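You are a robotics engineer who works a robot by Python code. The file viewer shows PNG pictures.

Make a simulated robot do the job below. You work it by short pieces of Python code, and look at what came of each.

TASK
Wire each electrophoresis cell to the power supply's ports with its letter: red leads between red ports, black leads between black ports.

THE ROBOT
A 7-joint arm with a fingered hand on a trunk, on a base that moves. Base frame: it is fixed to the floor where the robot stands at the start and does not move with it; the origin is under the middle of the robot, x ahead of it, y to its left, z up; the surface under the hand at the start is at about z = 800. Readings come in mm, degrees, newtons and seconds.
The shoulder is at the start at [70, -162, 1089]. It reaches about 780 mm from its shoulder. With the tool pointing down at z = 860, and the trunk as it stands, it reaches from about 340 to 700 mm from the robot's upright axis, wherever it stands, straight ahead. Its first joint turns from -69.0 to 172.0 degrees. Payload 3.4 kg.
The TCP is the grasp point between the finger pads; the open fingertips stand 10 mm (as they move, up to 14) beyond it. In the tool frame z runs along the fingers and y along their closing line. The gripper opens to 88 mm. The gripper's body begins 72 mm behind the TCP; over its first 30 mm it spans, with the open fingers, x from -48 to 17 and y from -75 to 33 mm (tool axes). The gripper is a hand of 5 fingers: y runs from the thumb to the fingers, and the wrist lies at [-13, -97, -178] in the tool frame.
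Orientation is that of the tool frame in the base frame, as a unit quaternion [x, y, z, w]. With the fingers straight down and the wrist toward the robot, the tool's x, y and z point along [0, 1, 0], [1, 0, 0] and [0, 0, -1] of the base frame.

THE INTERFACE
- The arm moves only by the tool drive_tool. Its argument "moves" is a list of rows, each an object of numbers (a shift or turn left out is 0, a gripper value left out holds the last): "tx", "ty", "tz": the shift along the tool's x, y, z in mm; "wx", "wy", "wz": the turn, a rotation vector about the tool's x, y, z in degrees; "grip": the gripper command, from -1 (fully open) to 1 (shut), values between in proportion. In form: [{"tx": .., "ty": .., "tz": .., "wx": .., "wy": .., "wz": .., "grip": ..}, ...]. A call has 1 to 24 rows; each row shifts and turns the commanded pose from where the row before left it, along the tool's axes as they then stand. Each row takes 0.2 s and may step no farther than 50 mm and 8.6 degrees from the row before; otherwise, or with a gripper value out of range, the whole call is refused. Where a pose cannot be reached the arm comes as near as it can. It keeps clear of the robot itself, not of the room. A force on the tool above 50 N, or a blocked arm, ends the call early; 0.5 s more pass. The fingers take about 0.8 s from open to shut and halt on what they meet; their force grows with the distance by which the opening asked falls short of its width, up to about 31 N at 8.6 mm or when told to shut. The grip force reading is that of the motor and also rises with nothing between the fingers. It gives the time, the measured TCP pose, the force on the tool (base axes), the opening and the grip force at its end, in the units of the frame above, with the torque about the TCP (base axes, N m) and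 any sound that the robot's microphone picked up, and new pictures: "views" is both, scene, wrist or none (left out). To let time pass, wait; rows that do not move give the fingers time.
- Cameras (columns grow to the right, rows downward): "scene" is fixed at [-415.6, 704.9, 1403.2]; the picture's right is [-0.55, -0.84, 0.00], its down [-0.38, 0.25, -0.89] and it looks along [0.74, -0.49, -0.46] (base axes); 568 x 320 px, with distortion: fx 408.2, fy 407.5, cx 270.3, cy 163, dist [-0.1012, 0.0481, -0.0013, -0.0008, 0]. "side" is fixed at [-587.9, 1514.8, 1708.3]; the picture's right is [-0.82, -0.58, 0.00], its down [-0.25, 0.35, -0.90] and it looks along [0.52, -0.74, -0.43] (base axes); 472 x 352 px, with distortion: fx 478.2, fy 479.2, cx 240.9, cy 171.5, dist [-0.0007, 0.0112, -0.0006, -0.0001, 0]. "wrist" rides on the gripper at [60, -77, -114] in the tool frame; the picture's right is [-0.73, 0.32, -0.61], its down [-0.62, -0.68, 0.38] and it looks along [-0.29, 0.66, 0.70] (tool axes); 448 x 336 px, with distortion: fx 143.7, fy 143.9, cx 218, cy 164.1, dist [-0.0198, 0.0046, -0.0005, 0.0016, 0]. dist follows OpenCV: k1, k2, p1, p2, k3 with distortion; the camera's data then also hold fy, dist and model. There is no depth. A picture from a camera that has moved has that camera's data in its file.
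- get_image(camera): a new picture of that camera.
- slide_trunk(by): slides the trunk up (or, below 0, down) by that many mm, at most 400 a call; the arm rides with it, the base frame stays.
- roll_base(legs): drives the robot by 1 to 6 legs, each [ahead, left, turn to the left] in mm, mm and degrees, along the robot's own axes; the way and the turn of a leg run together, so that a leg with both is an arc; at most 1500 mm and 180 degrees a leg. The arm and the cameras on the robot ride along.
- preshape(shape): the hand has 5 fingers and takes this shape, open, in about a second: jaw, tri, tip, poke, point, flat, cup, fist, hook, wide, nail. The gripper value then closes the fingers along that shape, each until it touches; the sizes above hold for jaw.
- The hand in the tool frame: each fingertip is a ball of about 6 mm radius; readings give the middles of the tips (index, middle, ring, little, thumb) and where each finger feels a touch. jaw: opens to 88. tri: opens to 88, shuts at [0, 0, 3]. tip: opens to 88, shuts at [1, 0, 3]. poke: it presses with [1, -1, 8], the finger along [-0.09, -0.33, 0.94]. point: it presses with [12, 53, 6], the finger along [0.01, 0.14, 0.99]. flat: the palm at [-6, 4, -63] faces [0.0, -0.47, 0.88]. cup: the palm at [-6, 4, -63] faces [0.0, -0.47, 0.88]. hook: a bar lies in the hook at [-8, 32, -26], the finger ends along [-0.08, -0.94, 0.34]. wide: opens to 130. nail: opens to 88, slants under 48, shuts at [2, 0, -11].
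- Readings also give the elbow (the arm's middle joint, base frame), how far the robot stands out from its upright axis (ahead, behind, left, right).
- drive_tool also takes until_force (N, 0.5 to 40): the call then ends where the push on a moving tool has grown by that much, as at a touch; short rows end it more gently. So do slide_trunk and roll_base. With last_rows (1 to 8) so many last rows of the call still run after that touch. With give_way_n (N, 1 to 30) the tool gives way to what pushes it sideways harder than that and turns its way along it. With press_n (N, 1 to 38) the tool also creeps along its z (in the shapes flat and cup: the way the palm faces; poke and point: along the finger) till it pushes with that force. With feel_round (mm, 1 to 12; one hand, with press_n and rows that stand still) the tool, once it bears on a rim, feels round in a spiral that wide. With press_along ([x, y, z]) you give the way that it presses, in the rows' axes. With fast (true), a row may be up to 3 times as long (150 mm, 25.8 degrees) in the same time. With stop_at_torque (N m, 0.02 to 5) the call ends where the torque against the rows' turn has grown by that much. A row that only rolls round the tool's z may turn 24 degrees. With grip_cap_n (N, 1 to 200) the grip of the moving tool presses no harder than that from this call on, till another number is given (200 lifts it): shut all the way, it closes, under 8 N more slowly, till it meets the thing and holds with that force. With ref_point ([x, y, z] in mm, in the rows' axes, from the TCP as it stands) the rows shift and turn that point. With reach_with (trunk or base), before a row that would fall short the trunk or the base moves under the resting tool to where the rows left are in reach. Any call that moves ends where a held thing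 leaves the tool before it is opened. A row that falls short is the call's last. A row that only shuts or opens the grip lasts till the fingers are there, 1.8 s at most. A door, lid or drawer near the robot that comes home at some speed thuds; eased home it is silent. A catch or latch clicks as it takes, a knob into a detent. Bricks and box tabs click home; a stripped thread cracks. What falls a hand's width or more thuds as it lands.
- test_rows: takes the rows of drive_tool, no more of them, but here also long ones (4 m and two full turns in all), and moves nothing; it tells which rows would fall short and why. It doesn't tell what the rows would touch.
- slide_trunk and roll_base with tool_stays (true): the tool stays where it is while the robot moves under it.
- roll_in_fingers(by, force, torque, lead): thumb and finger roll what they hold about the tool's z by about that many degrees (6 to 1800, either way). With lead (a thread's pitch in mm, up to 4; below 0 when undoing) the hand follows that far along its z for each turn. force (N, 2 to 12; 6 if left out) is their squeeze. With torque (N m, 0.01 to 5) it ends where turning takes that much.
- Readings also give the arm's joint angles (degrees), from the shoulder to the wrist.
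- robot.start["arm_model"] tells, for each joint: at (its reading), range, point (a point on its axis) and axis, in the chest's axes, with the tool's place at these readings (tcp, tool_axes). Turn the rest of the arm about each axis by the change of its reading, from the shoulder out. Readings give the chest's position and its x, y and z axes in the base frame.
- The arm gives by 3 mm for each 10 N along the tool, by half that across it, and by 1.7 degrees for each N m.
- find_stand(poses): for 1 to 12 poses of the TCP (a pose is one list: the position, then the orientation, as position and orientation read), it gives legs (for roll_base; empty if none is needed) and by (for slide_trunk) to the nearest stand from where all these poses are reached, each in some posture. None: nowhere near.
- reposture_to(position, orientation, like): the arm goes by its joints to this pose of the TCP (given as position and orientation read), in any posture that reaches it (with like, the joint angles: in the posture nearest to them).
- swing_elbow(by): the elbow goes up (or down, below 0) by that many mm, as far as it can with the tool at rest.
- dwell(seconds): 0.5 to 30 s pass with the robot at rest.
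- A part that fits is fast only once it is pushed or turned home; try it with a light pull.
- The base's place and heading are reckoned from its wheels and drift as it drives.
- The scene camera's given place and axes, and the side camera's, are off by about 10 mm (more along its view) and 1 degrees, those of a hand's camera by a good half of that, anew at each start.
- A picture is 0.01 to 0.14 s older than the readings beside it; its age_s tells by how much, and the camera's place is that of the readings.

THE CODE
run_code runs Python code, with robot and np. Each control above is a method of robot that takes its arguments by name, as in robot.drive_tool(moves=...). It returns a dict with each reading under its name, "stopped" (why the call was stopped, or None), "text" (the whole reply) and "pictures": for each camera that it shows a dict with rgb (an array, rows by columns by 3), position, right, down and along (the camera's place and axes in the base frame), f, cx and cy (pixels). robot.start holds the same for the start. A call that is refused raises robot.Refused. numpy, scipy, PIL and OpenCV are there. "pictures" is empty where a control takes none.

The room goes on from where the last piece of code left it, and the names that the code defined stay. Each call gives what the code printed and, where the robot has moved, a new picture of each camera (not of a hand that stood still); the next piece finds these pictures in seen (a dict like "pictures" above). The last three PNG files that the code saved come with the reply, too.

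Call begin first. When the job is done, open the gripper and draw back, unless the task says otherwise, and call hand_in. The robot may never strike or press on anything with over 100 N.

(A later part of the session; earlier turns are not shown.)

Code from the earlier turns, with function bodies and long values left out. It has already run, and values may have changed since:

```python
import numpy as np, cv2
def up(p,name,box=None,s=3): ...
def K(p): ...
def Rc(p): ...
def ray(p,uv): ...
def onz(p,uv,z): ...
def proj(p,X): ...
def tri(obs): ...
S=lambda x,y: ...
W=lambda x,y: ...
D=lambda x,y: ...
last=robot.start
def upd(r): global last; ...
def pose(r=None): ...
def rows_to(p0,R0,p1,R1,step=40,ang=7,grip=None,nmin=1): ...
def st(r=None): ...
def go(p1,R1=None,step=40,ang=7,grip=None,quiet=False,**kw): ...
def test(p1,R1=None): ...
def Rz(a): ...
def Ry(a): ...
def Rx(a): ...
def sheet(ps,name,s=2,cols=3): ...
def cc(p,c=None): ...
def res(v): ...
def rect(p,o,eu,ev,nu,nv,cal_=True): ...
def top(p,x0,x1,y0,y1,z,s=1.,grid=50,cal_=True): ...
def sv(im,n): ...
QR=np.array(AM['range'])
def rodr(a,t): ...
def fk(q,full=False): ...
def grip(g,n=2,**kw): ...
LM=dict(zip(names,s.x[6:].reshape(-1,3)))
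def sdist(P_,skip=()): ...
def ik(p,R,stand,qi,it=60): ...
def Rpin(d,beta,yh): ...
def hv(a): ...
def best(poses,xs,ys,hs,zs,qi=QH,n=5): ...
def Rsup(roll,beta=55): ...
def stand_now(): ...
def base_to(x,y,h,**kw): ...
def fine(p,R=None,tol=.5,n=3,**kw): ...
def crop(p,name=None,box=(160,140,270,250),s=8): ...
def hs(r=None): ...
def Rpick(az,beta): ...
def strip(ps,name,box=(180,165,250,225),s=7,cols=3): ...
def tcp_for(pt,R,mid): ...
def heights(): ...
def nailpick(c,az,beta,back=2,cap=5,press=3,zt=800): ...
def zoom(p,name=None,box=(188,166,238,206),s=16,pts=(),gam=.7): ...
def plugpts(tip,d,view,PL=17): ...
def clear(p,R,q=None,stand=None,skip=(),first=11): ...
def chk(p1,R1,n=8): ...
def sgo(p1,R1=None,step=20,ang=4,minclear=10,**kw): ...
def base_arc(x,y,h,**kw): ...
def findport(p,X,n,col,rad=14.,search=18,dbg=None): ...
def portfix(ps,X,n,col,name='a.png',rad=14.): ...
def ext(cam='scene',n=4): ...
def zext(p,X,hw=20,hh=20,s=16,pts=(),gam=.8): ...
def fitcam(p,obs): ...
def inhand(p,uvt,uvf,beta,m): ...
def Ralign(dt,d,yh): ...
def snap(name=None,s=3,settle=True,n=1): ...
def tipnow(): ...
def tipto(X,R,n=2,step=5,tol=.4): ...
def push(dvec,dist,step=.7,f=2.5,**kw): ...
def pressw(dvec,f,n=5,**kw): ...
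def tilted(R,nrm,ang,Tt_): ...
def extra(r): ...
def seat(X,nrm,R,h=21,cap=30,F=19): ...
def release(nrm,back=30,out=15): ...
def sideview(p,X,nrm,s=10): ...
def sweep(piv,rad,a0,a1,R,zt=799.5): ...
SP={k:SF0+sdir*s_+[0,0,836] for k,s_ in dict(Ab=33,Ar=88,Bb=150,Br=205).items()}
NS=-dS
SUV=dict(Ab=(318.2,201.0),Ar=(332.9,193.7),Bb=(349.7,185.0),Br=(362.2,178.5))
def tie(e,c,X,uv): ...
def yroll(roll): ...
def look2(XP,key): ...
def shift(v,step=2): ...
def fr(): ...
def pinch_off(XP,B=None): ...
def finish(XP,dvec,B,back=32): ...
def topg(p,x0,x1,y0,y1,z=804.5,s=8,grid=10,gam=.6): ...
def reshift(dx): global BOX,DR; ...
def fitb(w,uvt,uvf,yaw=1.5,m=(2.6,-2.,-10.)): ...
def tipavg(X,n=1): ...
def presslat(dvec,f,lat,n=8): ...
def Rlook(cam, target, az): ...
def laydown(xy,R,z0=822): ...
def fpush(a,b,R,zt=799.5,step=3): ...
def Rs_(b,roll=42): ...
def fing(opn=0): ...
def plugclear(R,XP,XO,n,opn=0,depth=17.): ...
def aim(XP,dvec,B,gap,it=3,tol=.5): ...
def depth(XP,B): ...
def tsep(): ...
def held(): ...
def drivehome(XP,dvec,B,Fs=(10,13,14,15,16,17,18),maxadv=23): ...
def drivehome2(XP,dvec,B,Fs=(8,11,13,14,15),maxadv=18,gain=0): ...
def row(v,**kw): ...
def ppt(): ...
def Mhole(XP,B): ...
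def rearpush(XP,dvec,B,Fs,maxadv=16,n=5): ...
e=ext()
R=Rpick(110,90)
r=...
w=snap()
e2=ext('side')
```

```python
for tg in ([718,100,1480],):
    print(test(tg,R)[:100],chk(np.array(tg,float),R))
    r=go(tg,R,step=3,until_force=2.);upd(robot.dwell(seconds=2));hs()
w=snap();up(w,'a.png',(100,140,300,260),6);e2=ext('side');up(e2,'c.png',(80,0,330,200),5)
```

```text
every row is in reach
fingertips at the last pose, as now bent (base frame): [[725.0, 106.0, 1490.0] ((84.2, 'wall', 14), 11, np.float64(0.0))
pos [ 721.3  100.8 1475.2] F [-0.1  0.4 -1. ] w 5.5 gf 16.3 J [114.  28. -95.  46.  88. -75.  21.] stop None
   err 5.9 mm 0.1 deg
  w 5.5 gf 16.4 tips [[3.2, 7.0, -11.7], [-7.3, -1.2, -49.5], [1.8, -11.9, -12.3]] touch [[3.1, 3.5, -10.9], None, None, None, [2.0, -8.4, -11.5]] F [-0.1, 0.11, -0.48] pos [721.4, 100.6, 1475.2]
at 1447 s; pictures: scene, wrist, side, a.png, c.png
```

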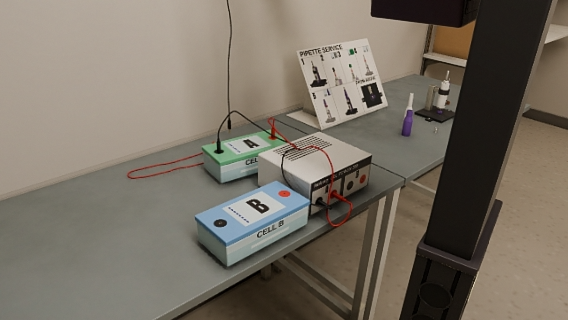

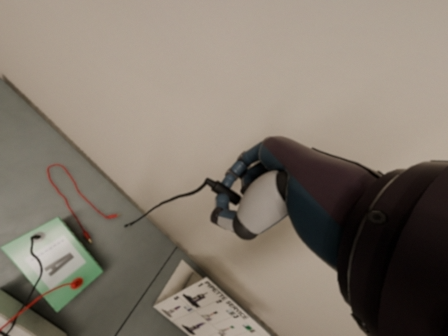

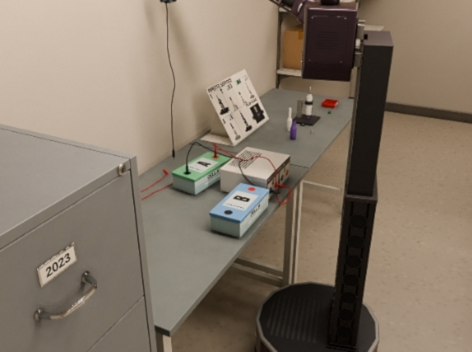

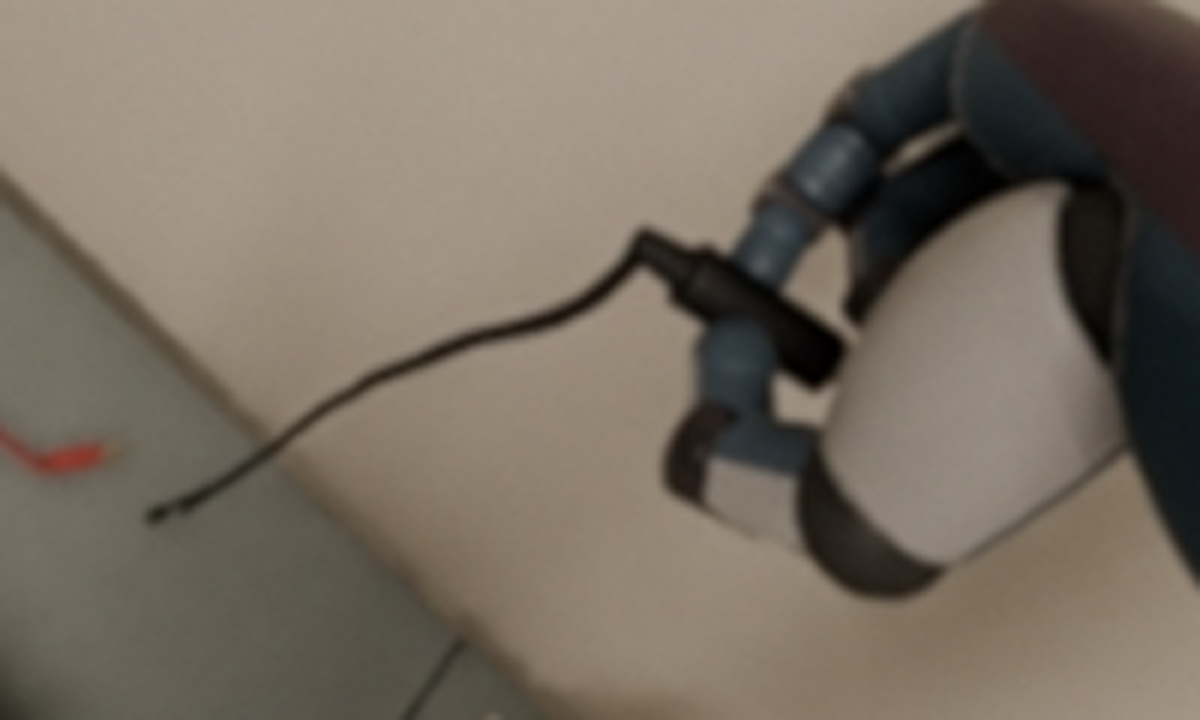

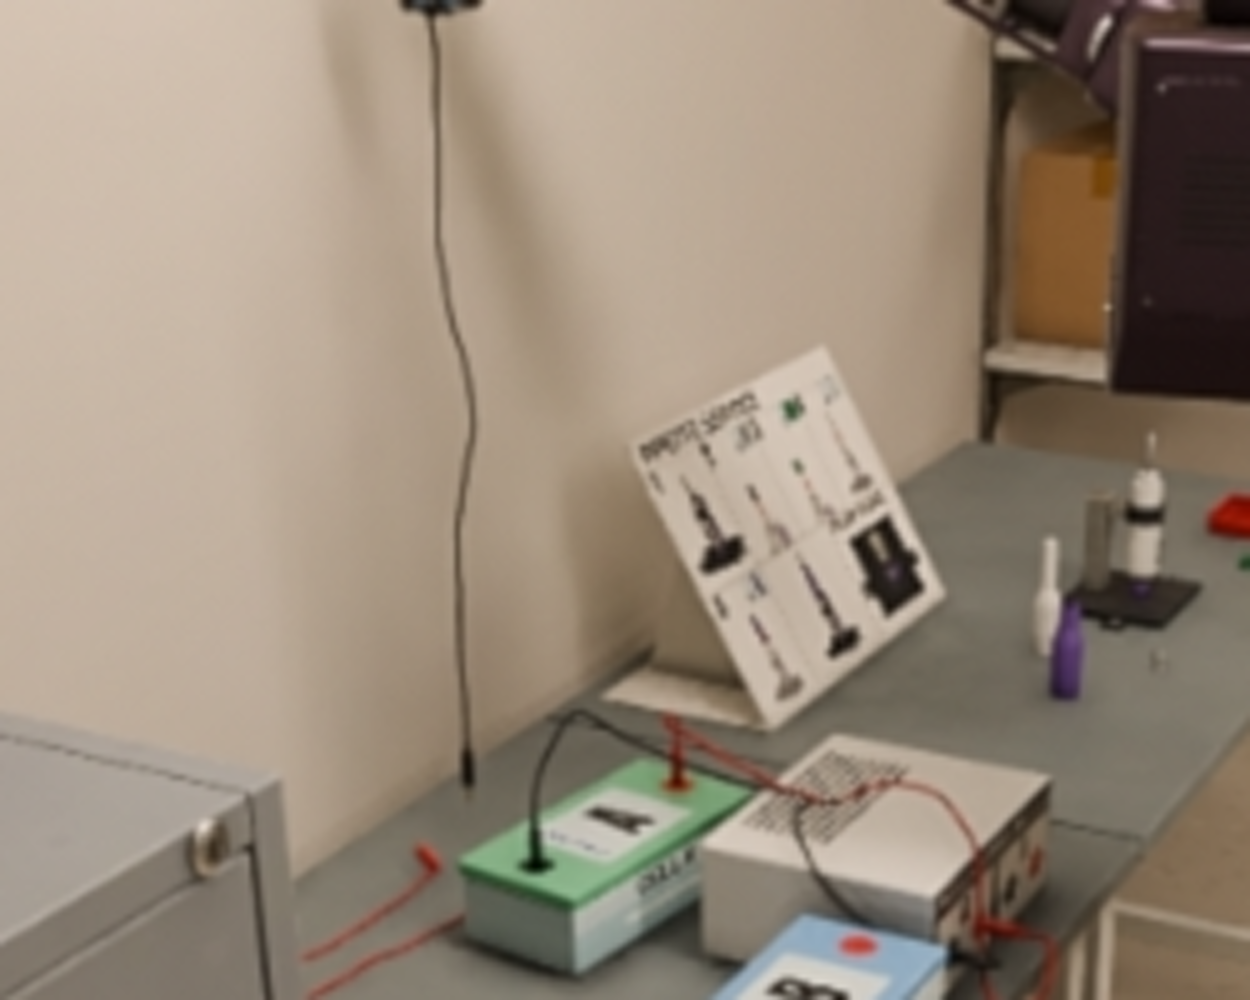

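```python
print([ (k,last[k]) for k in last if 'stand' in k or 'out' in k])
print(QR)
qn=np.array(last['joint angles'])
for azx in (10,25):
    R_=Rpick(azx,90);print('lay az',azx)
    o=best([(np.array([480,470,812.]),R_)],[-200,-140,-80],[560,620,680],[0,20,40],[1100,1200],n=4)
```

```text
[('stands out', [715.0, 261.0, 261.0, 345.0])]
[[ -66.  170.]
 [ -23.  147.]
 [-147.  147.]
 [   2.  144.]
 [-164.  164.]
 [ -81.   81.]
 [-172.  172.]]
lay az 10
(np.float64(14.2), (-200, 680, 40, 1200), (82.5, 'table', 14), [array([  75.,   61., -122.,   51.,   76.,  -67.,  124.])])
(np.float64(11.1), (-200, 680, 20, 1200), (82.5, 'table', 14), [array([  71.,   26., -114.,   20.,   76.,  -70.,  108.])])
(np.float64(10.3), (-200, 620, 40, 1200), (82.5, 'table', 14), [array([  77.,   55., -123.,   52.,   78.,  -71.,  129.])])
(np.float64(9.3), (-140, 680, 40, 1200), (82.5, 'table', 14), [array([  80.,   72., -124.,   76.,   66.,  -72.,  139.])])
lay az 25
(np.float64(19.9), (-200, 680, 40, 1200), (82.5, 'table', 14), [array([  76.,   67., -120.,   62.,   65.,  -61.,  120.])])
(np.float64(16.8), (-200, 680, 20, 1200), (82.5, 'table', 14), [array([  76.,   37., -117.,   44.,   67.,  -64.,  111.])])
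(np.float64(15.0), (-200, 620, 40, 1200), (82.5, 'table', 14), [array([  78.,   61., -121.,   63.,   66.,  -66.,  124.])])
(np.float64(13.7), (-140, 680, 40, 1200), (82.5, 'table', 14), [array([  78.,   77., -122.,   83.,   55.,  -67.,  132.])])
at 1447 s; pictures: none, as the robot has not moved
```

```python
base_arc(-70,440,21.8,until_force=4);hs()
assert held()
sgo([520,540,1475],Rpick(100,90),step=8,ang=2)
base_arc(-70,600,21.8,until_force=4);hs()
print(stand_now())
pathk=[(400,780,1460,80),(400,780,1435,80),(470,765,1380,75),(600,730,1240,65),(640,620,1125,45),(570,545,1020,25)]
for x,y,z,a in pathk:
    for cz in (1455,1350,1250):
        q,e_,m=ik([x,y,z],Rpick(a,90),(-70,600,21.8,cz),np.array(last['joint angles']));print((x,y,z,a),cz,round(e_,1),round(m),q.round(),clear(np.array([x,y,z],float),Rpick(a,90),q,(-70,600,21.8,cz)))
```

```text
base [-68.9, 440.8, 22.1] None tcp [633.3, 489.4, 1476.1] w 5.5
  w 5.5 gf 16.3 tips [[3.2, 7.0, -11.7], [-7.3, -1.2, -49.5], [1.8, -11.9, -12.3]] touch [[3.5, 3.3, -11.6], None, None, None, [2.1, -7.9, -11.5]] F [0.0, 0.2, -1.0] pos [633.3, 489.4, 1476.1] 
at [ 520.   539.6 1475.6] J [ 134.   28. -120.   83.   96.  -71.   62.] clear ((132.8, 'wall', 14), 8, np.float64(0.0)) w 5.5 gf 15.6
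base [-74.0, 596.5, 21.8] None tcp [520.0, 695.6, 1476.2] w 5.6
  w 5.6 gf 15.9 tips [[5.6, 6.8, -11.3], [-7.0, -0.7, -50.4], [0.9, -11.4, -11.7]] touch [[4.3, 3.8, -11.2], None, None, None, [1.3, -7.0, -12.2]] F [-0.2, 0.4, 0.4] pos [520.0, 695.6, 1476.2] 
(-74.0, 596.5, 21.8, 1447.7)
(400, 780, 1460, 80) 1455 0.0 10 [ 147.    5. -131.   93.  111.  -71.   99.] (174.9, 'table', 32)
(400, 780, 1460, 80) 1350 0.0 1 [ 155.    1. -134.   75.  125.  -80.   80.] (174.9, 'table', 32)
(400, 780, 1460, 80) 1250 95.7 0 [ 156.  -12. -147.   41.  145.  -81.   56.] (174.9, 'table', 32)
(400, 780, 1435, 80) 1455 0.0 11 [ 144.    5. -130.   96.  108.  -70.  104.] (174.9, 'table', 32)
(400, 780, 1435, 80) 1350 0.0 4 [ 153.    2. -133.   80.  122.  -77.   85.] (174.9, 'table', 32)
(400, 780, 1435, 80) 1250 39.8 0 [ 158.   -9. -147.   53.  142.  -81.   61.] (174.9, 'table', 32)
(470, 765, 1380, 75) 1455 0.0 11 [ 132.    8. -133.   88.   98.  -70.  105.] (166.7, 'cab', 17)
(470, 765, 1380, 75) 1350 0.0 6 [ 142.    5. -134.   76.  112.  -75.   88.] (166.7, 'cab', 17)
(470, 765, 1380, 75) 1250 15.5 0 [ 147.   -3. -143.   53.  129.  -81.   68.] (166.7, 'cab', 17)
(600, 730, 1240, 65) 1455 0.0 12 [ 100.   10. -126.   54.   80.  -69.   96.] (99.5, 'cab', 17)
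(600, 730, 1240, 65) 1350 0.0 7 [ 112.    8. -130.   52.   93.  -74.   87.] (99.5, 'cab', 17)
(600, 730, 1240, 65) 1250 0.0 0 [ 119.    3. -132.   36.  104.  -81.   73.] (99.5, 'cab', 17)
(640, 620, 1125, 45) 1455 0.0 14 [  80.   11. -117.   26.   73.  -67.   96.] (83.8, 'wall', 17)
(640, 620, 1125, 45) 1350 0.0 8 [  97.   16. -128.   44.   83.  -73.   99.] (83.8, 'wall', 17)
(640, 620, 1125, 45) 1250 0.0 2 [ 109.   15. -133.   44.   93.  -79.   92.] (83.8, 'wall', 17)
(570, 545, 1020, 25) 1455 0.0 11 [  73.   20. -123.   43.   71.  -70.  127.] (125.9, 'wall', 17)
(570, 545, 1020, 25) 1350 0.0 6 [  93.   26. -134.   66.   80.  -75.  132.] (125.9, 'wall', 17)
(570, 545, 1020, 25) 1250 0.0 2 [ 109.   28. -140.   74.   88.  -79.  129.] (125.9, 'wall', 17)
at 1464 s; pictures: scene, wrist, side
```

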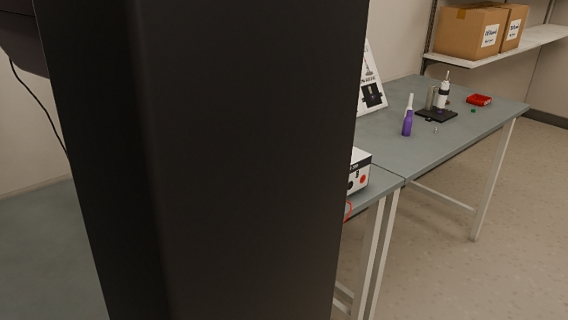

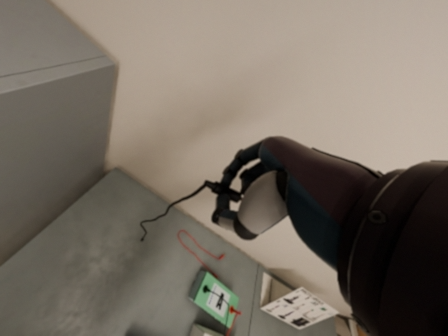

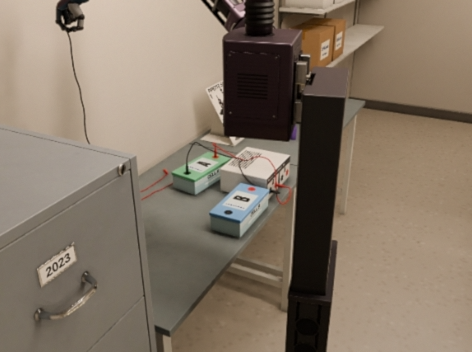

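```python
def follow(path,step=6,ang=1.5):
    for x,y,z,a in path:
        R_=Rpick(a,90);t=test([x,y,z],R_)
        assert t.startswith('every'),t[:300]
        r=go([x,y,z],R_,step=step,ang=ang,quiet=True);hs();print(np.array(last['joint angles']).round())
        assert held() and not r['stopped']
follow([(420,760,1465,90)],5)
upd(robot.dwell(seconds=2))
follow([(425,758,1430,90),(490,750,1375,82),(600,720,1250,70)],5)
w=snap('a.png',3)
```

```text
pos [ 422.   758.4 1463.2] F [-0.4  0.   0.4] w 5.7 gf 15.9 J [ 144.   14. -125.   95.  104.  -71.   89.] stop None
   err 3.1 mm 0.5 deg
  w 5.7 gf 15.9 tips [[2.8, 6.8, -11.1], [-7.0, -0.7, -50.4], [2.1, -11.7, -11.8]] touch [[3.4, 3.3, -10.2], None, None, None, [1.8, -6.7, -11.8]] F [-0.4, 0.0, 0.4] pos [422.0, 758.4, 1463.2] 
[ 144.   14. -125.   95.  104.  -71.   89.]
  w 5.6 gf 15.6 tips [[2.8, 6.8, -11.1], [-7.0, -0.7, -50.4], [2.1, -11.7, -11.8]] touch [[3.8, 3.7, -10.6], None, None, None, [2.2, -7.8, -12.2]] F [-1.1, -1.1, -0.8] pos [422.3, 757.9, 1430.2] 
[ 141.   14. -127.   98.  100.  -69.   95.]
  w 5.7 gf 15.5 tips [[2.8, 6.8, -11.1], [-7.0, -0.7, -50.4], [3.3, -11.4, -12.3]] touch [[2.8, 4.4, -11.1], None, None, None, [3.2, -8.4, -11.8]] F [-0.1, -0.8, -1.4] pos [491.7, 749.8, 1373.0] 
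[ 130.   13. -131.   88.   93.  -68.   97.]
  w 5.7 gf 16.2 tips [[2.8, 6.8, -11.1], [-7.0, -0.7, -50.4], [0.8, -11.2, -11.8]] touch [[2.5, 4.6, -11.1], None, None, None, [1.9, -8.2, -12.0]] F [-0.2, 0.8, -0.8] pos [599.3, 720.4, 1252.1] 
[ 105.   13. -128.   59.   82.  -67.   93.]
at 1491 s; pictures: scene, wrist, side, a.png
```

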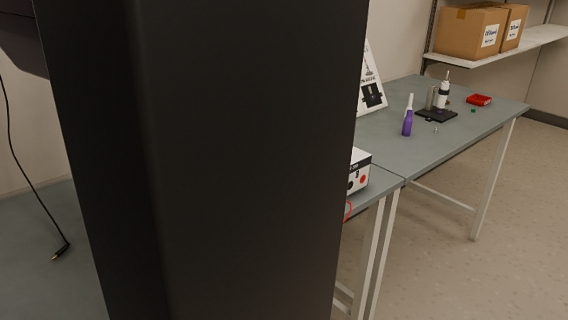

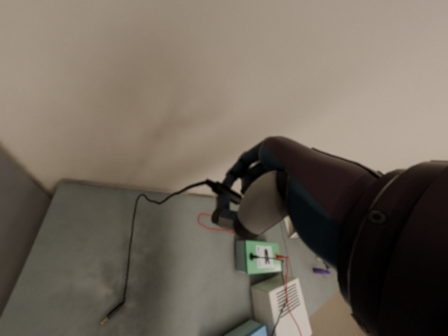

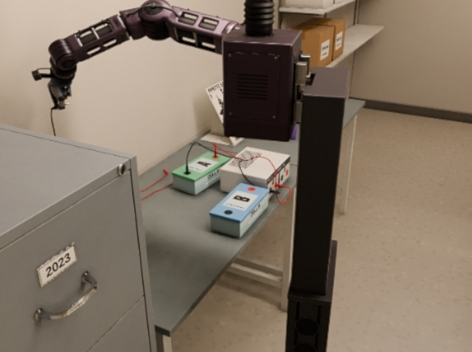

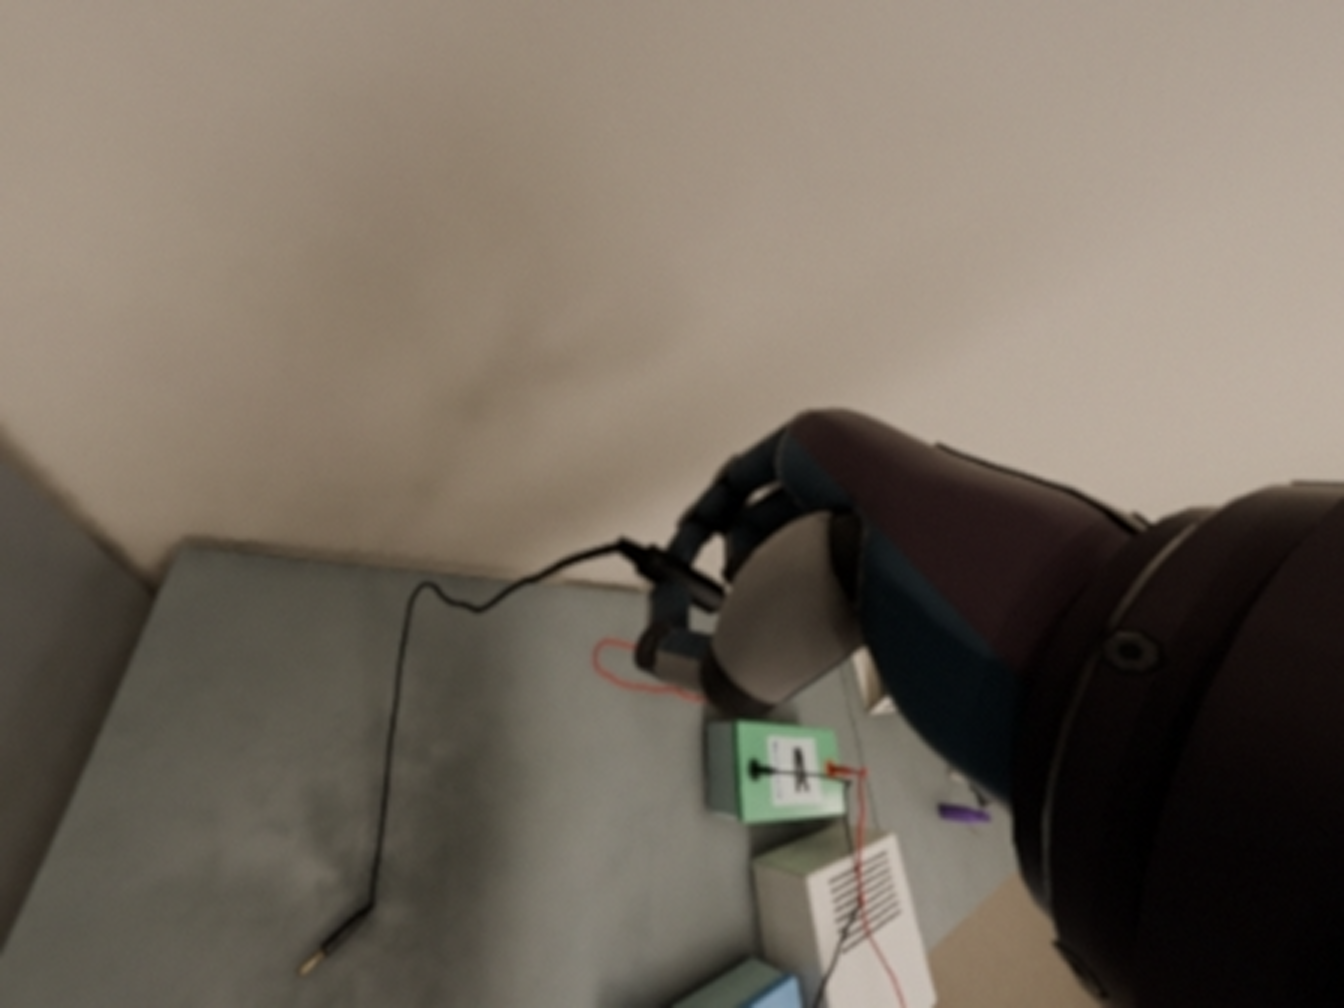

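```python
print(onz(cc(w),(303/3,972/3),804),onz(cc(w),(372/3,905/3),804))
follow([(620,640,1150,50),(580,560,1050,30)],6)
w=snap();sv(top(w,200,780,350,900,802,1.6),'a.png')
qn=np.array(last['joint angles'])
for s_ in [(-240,700,30,1200),(-240,700,30,1260),(-220,680,21.8,1200),(-220,680,40,1200),(-240,720,40,1230)]:
    for a in (10,20):
        q,e_,m=ik([440,520,812],Rpick(a,90),s_,qn);print(s_,a,round(e_,1),round(m),q.round(),clear(np.array([440,520,812.]),Rpick(a,90),q,s_))
```

```text
[376.3 730.9 804. ] [413.3 693.  804. ]
  w 5.7 gf 16.1 tips [[2.8, 6.8, -11.1], [-7.0, -0.7, -50.4], [2.4, -10.5, -12.4]] touch [[2.5, 3.8, -10.8], None, None, None, [2.2, -8.0, -11.4]] F [-1.0, 0.7, -0.1] pos [620.9, 641.4, 1150.1] 
[  91.   15. -129.   49.   78.  -67.  105.]
  w 5.7 gf 16.2 tips [[2.8, 6.8, -11.1], [-7.0, -0.7, -50.4], [2.4, -10.5, -12.4]] touch [[2.9, 3.4, -11.3], None, None, None, [2.0, -8.2, -12.0]] F [-0.1, -0.9, 0.7] pos [578.9, 558.4, 1051.2] 
[  81.   21. -130.   52.   75.  -69.  128.]
(-240, 700, 30, 1200) 10 0.0 11 [  76.   43. -123.   42.   79.  -70.  122.] (82.5, 'table', 14)
(-240, 700, 30, 1200) 20 0.0 14 [  77.   48. -121.   52.   70.  -67.  121.] (82.5, 'table', 14)
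(-240, 700, 30, 1260) 10 6.8 6 [  60.   28. -115.    8.   85.  -63.  107.] (82.5, 'table', 14)
(-240, 700, 30, 1260) 20 0.0 21 [  64.   38. -113.   32.   72.  -60.  114.] (82.5, 'table', 14)
(-220, 680, 21.8, 1200) 10 0.0 8 [  78.   31. -126.   43.   80.  -73.  126.] (82.5, 'table', 14)
(-220, 680, 21.8, 1200) 20 0.0 11 [  80.   35. -124.   53.   71.  -70.  124.] (82.5, 'table', 14)
(-220, 680, 40, 1200) 10 0.0 9 [  79.   60. -124.   62.   74.  -72.  134.] (82.5, 'table', 14)
(-220, 680, 40, 1200) 20 0.0 12 [  78.   64. -121.   68.   66.  -69.  130.] (82.5, 'table', 14)
(-240, 720, 40, 1230) 10 0.0 16 [  67.   57. -117.   43.   77.  -65.  123.] (82.5, 'table', 14)
(-240, 720, 40, 1230) 20 0.0 20 [  68.   61. -115.   52.   69.  -61.  121.] (82.5, 'table', 14)
at 1505 s; pictures: scene, wrist, side, a.png
```

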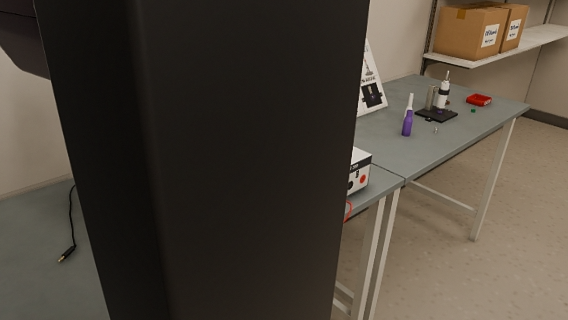

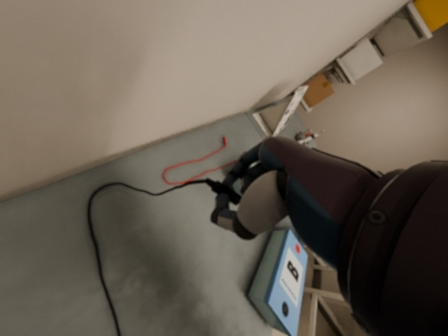

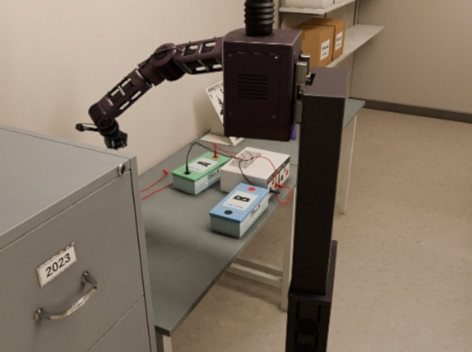

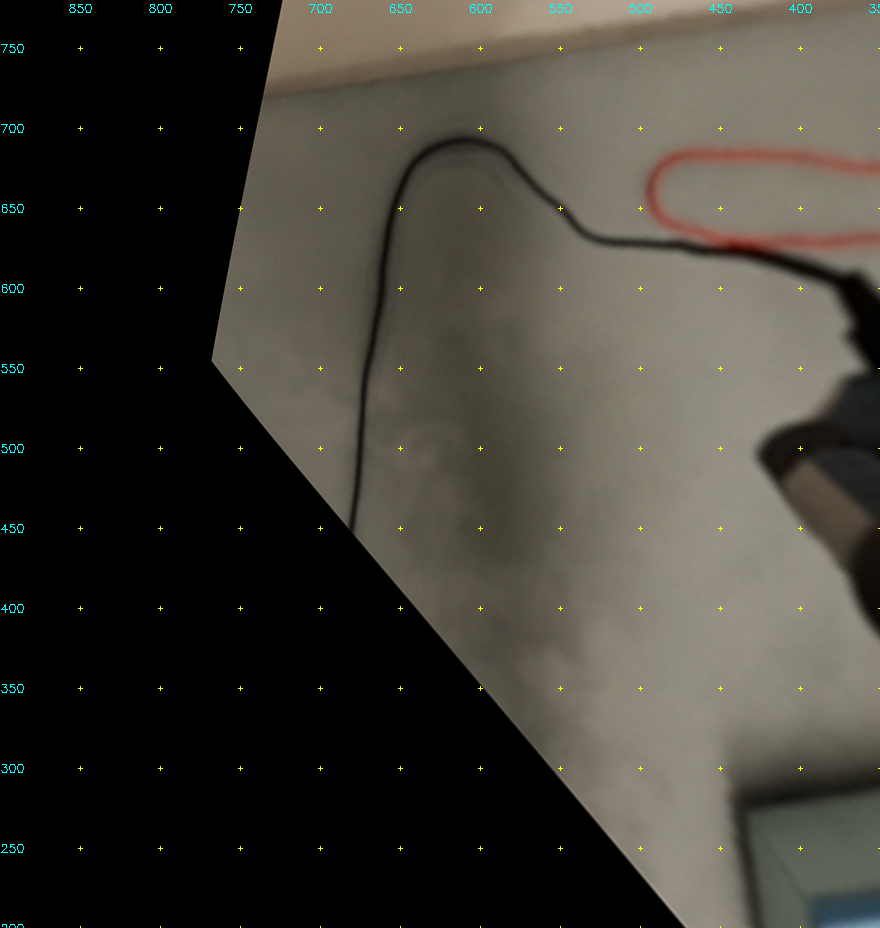

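```python
upd(robot.slide_trunk(by=-70,until_force=5));hs()
base_arc(-160,596,21.8,until_force=5);hs()
upd(robot.slide_trunk(by=-110,until_force=5));hs();print(stand_now())
assert held()
follow([(450,530,868,28)],6)
w=snap();sv(top(w,200,780,350,900,802,1.6),'a.png')
```

```text
w 5.6 gf 16.1 tips [[4.3, 7.8, -11.6], [-7.0, -0.7, -50.4], [2.4, -10.5, -12.4]] touch [[4.2, 4.0, -11.1], None, None, None, [1.5, -7.1, -12.1]] F [0.1, -0.9, -0.2] pos [578.4, 559.4, 980.8] 
base [-155.9, 598.6, 21.5] None tcp [493.6, 559.8, 981.1] w 5.7
  w 5.7 gf 15.7 tips [[2.6, 7.3, -11.4], [-7.0, -0.7, -50.4], [5.1, -11.2, -11.6]] touch [[3.3, 3.8, -11.1], None, None, None, [4.2, -7.2, -11.5]] F [-1.0, -0.6, 1.1] pos [493.6, 559.8, 981.1] 
  w 5.4 gf 15.7 tips [[2.6, 7.3, -11.4], [-7.0, -0.7, -50.4], [1.9, -10.3, -10.7]] touch [[2.9, 3.7, -10.9], None, None, None, [2.6, -8.1, -11.3]] F [0.4, -0.4, 0.4] pos [493.6, 558.7, 870.4] 
(-155.7, 598.6, 21.5, 1272.3)
  w 5.7 gf 15.9 tips [[2.6, 7.3, -11.4], [-7.0, -0.7, -50.4], [2.3, -10.7, -12.2]] touch [[3.2, 4.2, -10.8], None, None, None, [1.6, -7.8, -11.0]] F [-0.1, 0.6, -0.4] pos [449.7, 530.4, 869.4] 
[  85.   28. -133.   71.   70.  -71.  141.]
at 1522 s; pictures: scene, wrist, side, a.png
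```

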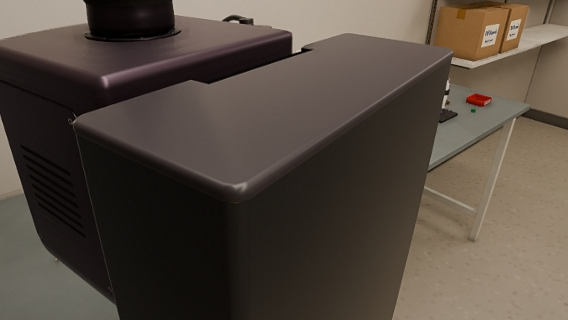

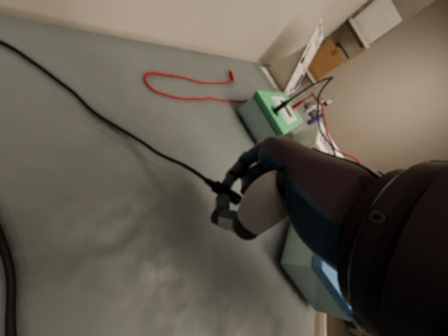

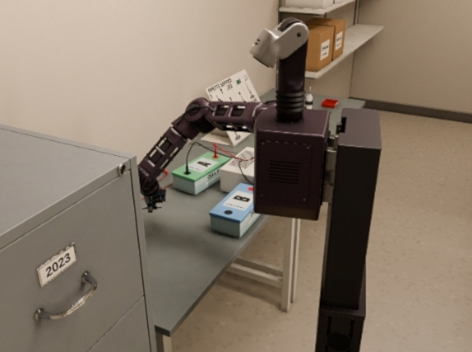

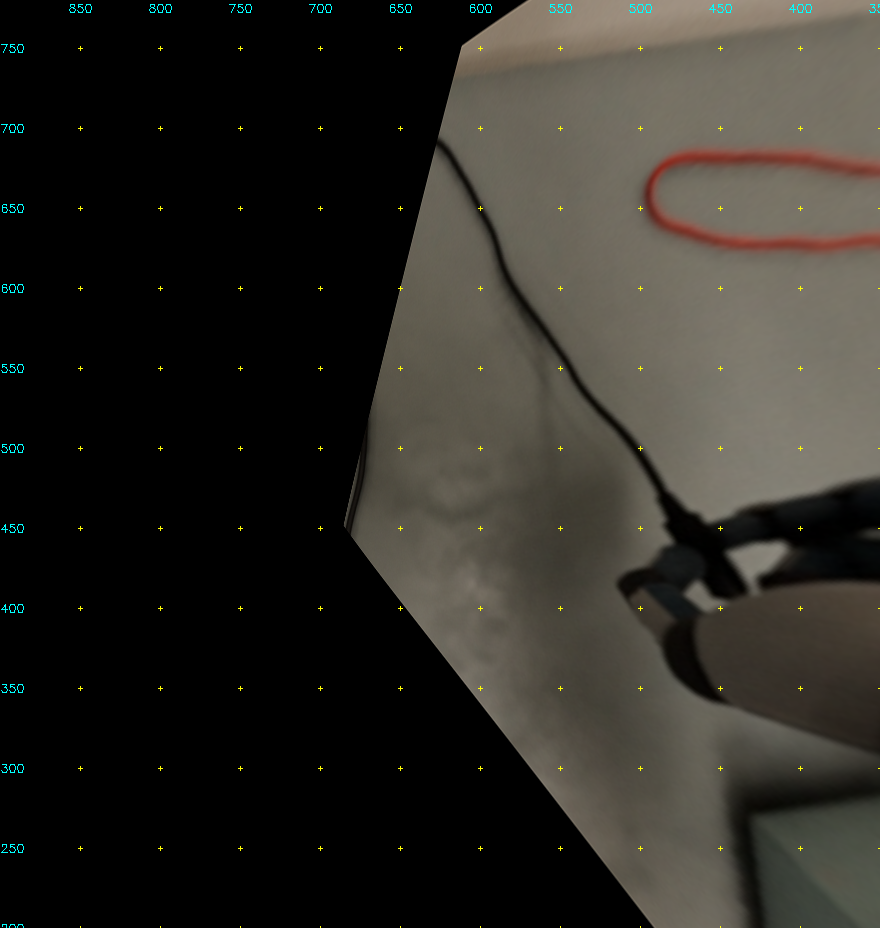

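```python
base_arc(-200,670,25,tool_stays=True);hs();assert held()
upd(robot.slide_trunk(by=-40,tool_stays=True));print(stand_now())
for a in (0,5,10):
    print(a,test([450,500,806],Rpick(a,90))[:200],chk(np.array([450,500,806.]),Rpick(a,90)))
```

```text
base [-197.9, 667.6, 25.5] None tcp [450.9, 529.4, 869.8] w 5.7
  w 5.7 gf 15.7 tips [[2.6, 7.3, -11.4], [-7.0, -0.7, -50.4], [2.3, -10.7, -12.2]] touch [[3.2, 4.2, -11.3], None, None, None, [2.2, -8.8, -11.5]] F [0.4, -1.0, 0.4] pos [450.9, 529.4, 869.8] 
(-197.8, 667.5, 25.5, 1230.4)
0 every row is in reach
fingertips at the last pose, as now bent (base frame): [[452.0, 492.0, 816.0], [442.0, 500.0, 855.0], [428.0, 503.0, 860.0], [418.0, 504.0, 864.0], [451.0, 510.0, 817.0]] ((76.5, 'table', 14), 8, np.float64(0.0))
5 every row is in reach
fingertips at the last pose, as now bent (base frame): [[453.0, 492.0, 816.0], [442.0, 499.0, 855.0], [428.0, 501.0, 860.0], [418.0, 501.0, 864.0], [450.0, 510.0, 817.0]] ((76.5, 'table', 14), 10, np.float64(0.0))
10 every row is in reach
fingertips at the last pose, as now bent (base frame): [[453.0, 492.0, 816.0], [442.0, 498.0, 855.0], [428.0, 499.0, 860.0], [418.0, 498.0, 864.0], [449.0, 510.0, 817.0]] ((76.5, 'table', 14), 11, np.float64(0.0))
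at 1526 s; pictures: scene, wrist, side
```

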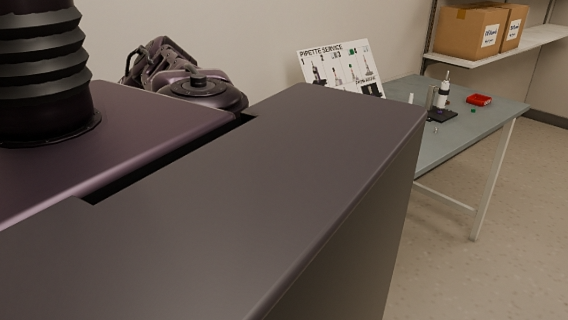

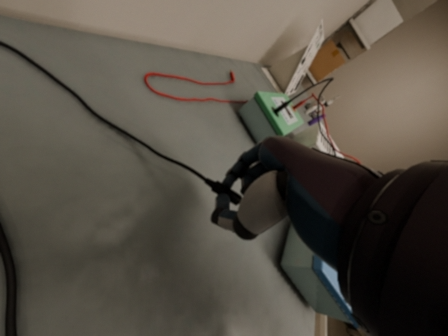

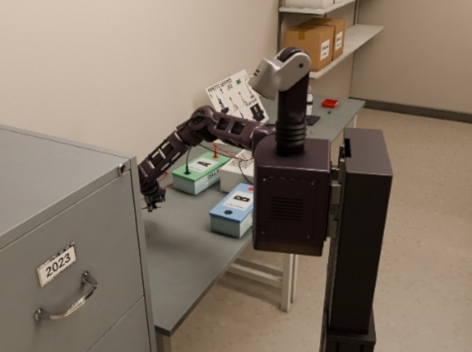

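```python
follow([(450,505,835,2)],5,1.5)
laydown((450,503),Rpick(2,90))
w=snap();sv(topg(w,390,510,440,570),'a.png')
sgo([450,520,960],Rpick(30,90),step=15)
w2=snap();sv(top(w2,250,780,350,850,802,1.6),'b.png')
```

```text
w 5.7 gf 16.1 tips [[2.6, 7.3, -11.4], [-7.0, -0.7, -50.4], [2.3, -10.7, -12.2]] touch [[2.5, 3.8, -11.3], None, None, None, [1.8, -8.2, -11.8]] F [-0.6, -0.6, -0.4] pos [449.2, 503.7, 833.8] 
[  81.   36. -130.   47.   86.  -75.  133.]
at [446.7 502.7 812.7] J [  75.   33. -128.   42.   85.  -72.  132.] clear ((82.0, 'table', 14), 6, np.float64(0.0)) w 5.7 gf 16.0
  w 6.4 gf 16.2 tips [[2.6, 7.3, -11.4], [-7.0, -0.7, -50.4], [2.3, -10.7, -12.2]] touch [[3.0, 4.2, -10.5], None, None, None, [2.6, -7.7, -11.6]] F [-0.6, -0.7, 0.1] pos [448.9, 501.3, 795.0] 
[806.4, 845.4, 850.0, 853.4, 807.3]
at [451.1 518.7 958.7] J [ 104.   50. -132.   81.   70.  -78.  122.] clear ((120.9, 'table', 14), 5, np.float64(0.0)) w 23.3 gf 0.1
at 1544 s; pictures: scene, wrist, side, a.png, b.png
```

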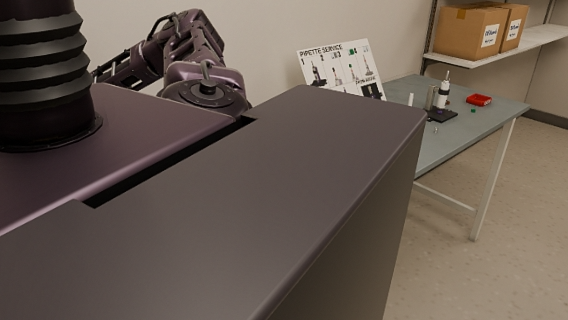

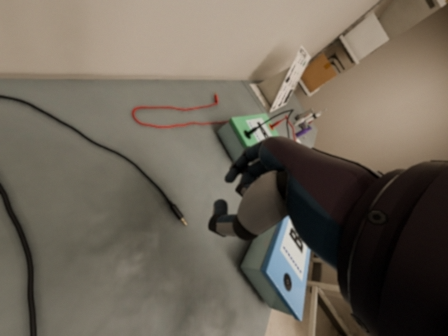

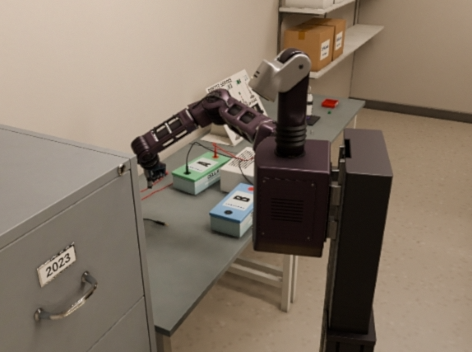

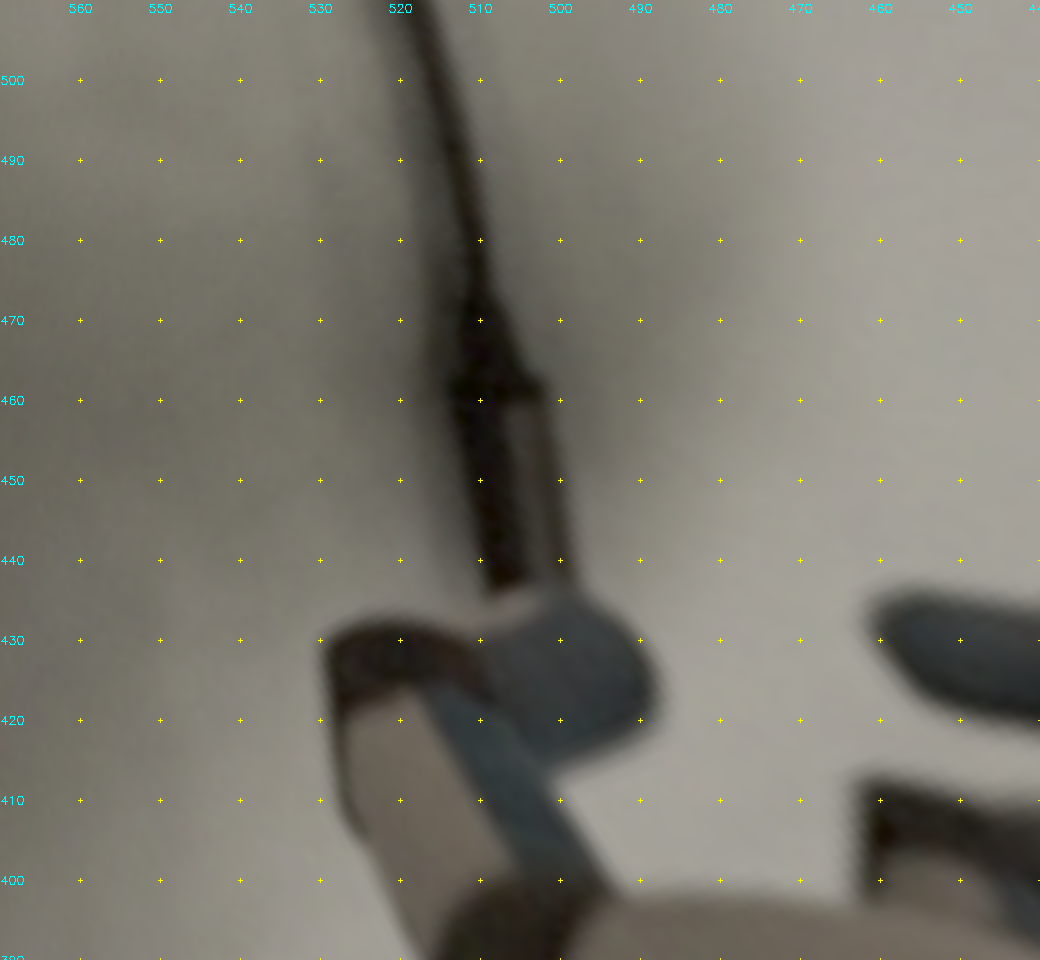

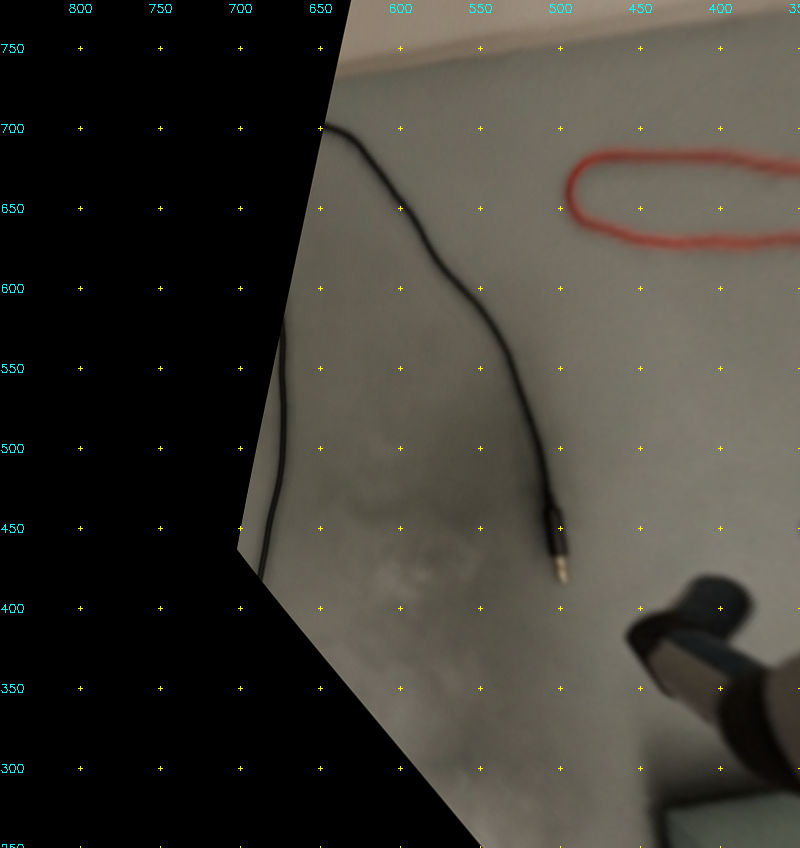

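```python
print(SP,SUV,LM)
for roll in (-15,-8,0,6,12,20):
    R_=Rs_(78,roll)
    print(roll,'Bb vs Ar',plugclear(R_,SP['Bb'],SP['Ar'],NS,0),plugclear(R_,SP['Bb'],SP['Ar'],NS,1),'Bb vs Br',plugclear(R_,SP['Bb'],SP['Br'],NS,0),'Br vs Bb',plugclear(R_,SP['Br'],SP['Bb'],NS,0),plugclear(R_,SP['Br'],SP['Bb'],NS,1))
qn=np.array(last['joint angles'])
print('pick');o=best([(np.array([448,505,797.]),Rpick(190,77)),(np.array([448,505,900.]),Rpick(190,77))],[-200,-140,-80],[300,400,500],[0,25,45],[1150,1250],n=5)
XB=np.array([226.1,408.8,876.])
print('Bb');o=best([(XB+[10,0,z],Rpin([0,0,-1],80,hv(80))) for z in (15,70)],[-520,-460,-400],[380,460,540],[0,20],[1050,1150],n=6)
```

```text
{'Ab': array([225.6, 137. , 837.8]), 'Ar': array([233.3,  82.6, 837.2]), 'Bb': array([242.9,  15.3, 837.7]), 'Br': array([250.5, -38.6, 838. ])} {'Ab': (318.2, 201.0), 'Ar': (332.9, 193.7), 'Bb': (349.7, 185.0), 'Br': (362.2, 178.5)} {'Ab': array([513.9, 256.5, 876.6]), 'Ar': array([533.4,  73.1, 876.8]), 'Bb': array([226.1, 408.8, 875.6]), 'Br': array([252.3, 225.6, 875.9]), 'C1': array([569.3, 288.4, 875.7]), 'C2': array([594.5,  52.7, 875.7]), 'C3': array([477.6,  40.4, 876.5]), 'C4': array([452.1, 280.5, 867.1]), 'D1': array([281. , 447.6, 870.4]), 'D2': array([313.7, 208.3, 876.6]), 'D3': array([197.1, 191.3, 872. ]), 'D4': array([163.8, 427.6, 872.1]), 'L1': array([560.7, 225.9, 876.4]), 'L2': array([572.7, 112. , 876.7]), 'L3': array([487.3, 101.8, 876.5]), 'L4': array([474.6, 216.7, 877.7]), 'M1': array([274.5, 381.6, 875. ]), 'M2': array([290.1, 265.6, 874.7]), 'M3': array([204.1, 253.5, 874.2]), 'M4': array([187.6, 369.9, 871.9]), 'S1': array([414.6, 199.9, 904.1]), 'S2': array([447.8, -34.5, 905.4]), 'S4': array([220.6, 171.8, 905. ]), 'k1a': array([480.4, -46.1, 804.3]), 'k1b': array([501.8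, -83.3, 804.6]), 'k2a': array([698.2, -67.8, 807.1]), 'k2b': array([734.5, -77.7, 807.9]), 'r1a': array([343.7, 241.3, 803.6]), 'r1b': array([388.2, 240.2, 803.1]), 'r2a': array([613.4, 152.9, 808.9]), 'r2b': array([657.4, 149. , 805.4])}
-15 Bb vs Ar (np.float64(24.2), np.float64(9.2)) (np.float64(23.8), np.float64(9.2)) Bb vs Br (np.float64(18.5), np.float64(9.2)) Br vs Bb (np.float64(13.3), np.float64(9.2)) (np.float64(12.8), np.float64(9.2))
-8 Bb vs Ar (np.float64(28.9), np.float64(9.2)) (np.float64(28.3), np.float64(9.2)) Bb vs Br (np.float64(16.9), np.float64(9.2)) Br vs Bb (np.float64(17.1), np.float64(9.2)) (np.float64(16.6), np.float64(9.2))
0 Bb vs Ar (np.float64(33.1), np.float64(9.2)) (np.float64(32.4), np.float64(9.2)) Bb vs Br (np.float64(14.2), np.float64(9.2)) Br vs Bb (np.float64(20.6), np.float64(9.2)) (np.float64(20.0), np.float64(9.2))
6 Bb vs Ar (np.float64(35.5), np.float64(9.2)) (np.float64(34.8), np.float64(9.2)) Bb vs Br (np.float64(11.6), np.float64(9.2)) Br vs Bb (np.float64(22.4), np.float64(9.2)) (np.float64(21.8), np.float64(9.2))
12 Bb vs Ar (np.float64(37.2), np.float64(9.2)) (np.float64(36.4), np.float64(9.2)) Bb vs Br (np.float64(8.5), np.float64(9.2)) Br vs Bb (np.float64(23.8), np.float64(9.2)) (np.float64(23.0), np.float64(9.2))
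20 Bb vs Ar (np.float64(38.7), np.float64(9.2)) (np.float64(38.1), np.float64(9.2)) Bb vs Br (np.float64(4.6), np.float64(9.2)) Br vs Bb (np.float64(25.4), np.float64(9.2)) (np.float64(24.8), np.float64(9.2))
pick
(np.float64(27.2), (-80, 300, 45, 1150), (62.2, 'table', 14), [array([ 71.,  51., -97.,  68., 130., -48., -57.]), array([  88.,   57., -103.,   79.,  129.,  -54.,  -46.])])
(np.float64(25.5), (-80, 400, 45, 1150), (62.2, 'table', 14), [array([  72.,   66., -103.,   79.,  135.,  -47.,  -66.]), array([  94.,   73., -111.,   89.,  131.,  -56.,  -53.])])
(np.float64(21.1), (-80, 500, 45, 1250), (62.2, 'table', 14), [array([  67.,   63., -126.,   62.,   -8.,   47.,   74.]), array([  78.,   79., -113.,   81.,  143.,  -51.,  -80.])])
(np.float64(19.8), (-80, 400, 25, 1150), (62.2, 'table', 14), [array([ 72.,  37., -97.,  62., 128., -57., -64.]), array([  86.,   42., -100.,   74.,  129.,  -61.,  -53.])])
(np.float64(19.3), (-80, 500, 25, 1250), (62.2, 'table', 14), [array([  71.,   35., -128.,   47.,  -13.,   54.,   81.]), array([  73.,   51., -100.,   70.,  131.,  -59.,  -72.])])
Bb
(np.float64(44.4), (-520, 540, 0, 1050), (21.0, 'cellB', 14), [array([ 79.,  33., -94.,  64., -55.,  -7.,  58.]), array([  89.,   35., -103.,   68.,  -31.,   -7.,   43.])])
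(np.float64(43.2), (-520, 540, 0, 1150), (21.0, 'cellB', 14), [array([  72.,   25., -104.,   47.,  -99.,  -19.,  106.]), array([ 72.,  31., -90.,  58., -88.,  -8.,  86.])])
(np.float64(36.8), (-520, 460, 0, 1150), (21.0, 'cellB', 14), [array([  74.,   16., -110.,   47.,  -70.,  -21.,   83.]), array([  81.,   20., -110.,   58.,  -51.,  -19.,   65.])])
(np.float64(36.8), (-520, 540, 20, 1050), (21.0, 'cellB', 14), [array([  86.,   64., -108.,   82.,  -51.,  -17.,   61.]), array([  95.,   66., -110.,   85.,  -28.,  -13.,   40.])])
(np.float64(34.9), (-520, 540, 20, 1150), (21.0, 'cellB', 14), [array([  74.,   56., -112.,   69.,  -73.,  -29.,   86.]), array([  80.,   61., -109.,   77.,  -64.,  -22.,   74.])])
(np.float64(34.3), (-520, 460, 0, 1050), (21.0, 'cellB', 14), [array([  87.,   23., -111.,   64.,  -37.,  -18.,   54.]), array([  95.,   24., -113.,   68.,  -22.,  -17.,   43.])])
at 1544 s; pictures: none, as the robot has not moved
```

```python
sgo([440,560,980],Rpick(100,85),step=20,ang=5)
base_arc(-130,500,30,tool_stays=True)
sgo([440,540,960],Rpick(150,80),step=20,ang=5)
base_arc(-90,390,35,tool_stays=True)
sgo([445,520,930],Rpick(190,77),step=20,ang=5)
upd(robot.slide_trunk(by=1170-stand_now()[3],tool_stays=True));print(stand_now())
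sgo([452,510,852],Rpick(190,77),step=15)
w=snap(n=3);sv(topg(w,390,510,440,570),'a.png')
```

```text
at [440.  561.7 980.9] J [ 103.   70. -122.   96.   62.  -41.   59.] clear ((210.6, 'cab', 31), 7, np.float64(0.0)) w 23.3 gf 0.2
base [-132.7, 502.5, 29.8] None tcp [439.5, 563.5, 981.5] w 23.3
at [440.5 538.  959.8] J [  92.   64. -115.   92.  108.  -30.  -11.] clear ((212.3, 'cellB', 17), 27, np.float64(0.0)) w 23.3 gf 0.1
base [-92.0, 385.7, 35.3] None tcp [440.3, 541.0, 959.3] w 23.3
at [443.2 520.9 930.2] J [ 77.  50. -98.  73. 128. -54. -57.] clear ((195.2, 'table', 14), 25, np.float64(0.0)) w 23.3 gf 0.0
(-92.1, 386.0, 35.3, 1172.8)
at [451.  509.8 850.5] J [ 76.  50. -98.  70. 128. -56. -59.] clear ((117.2, 'table', 14), 22, np.float64(0.0)) w 23.3 gf 0.0
at 1562 s; pictures: scene, wrist, side, a.png
```

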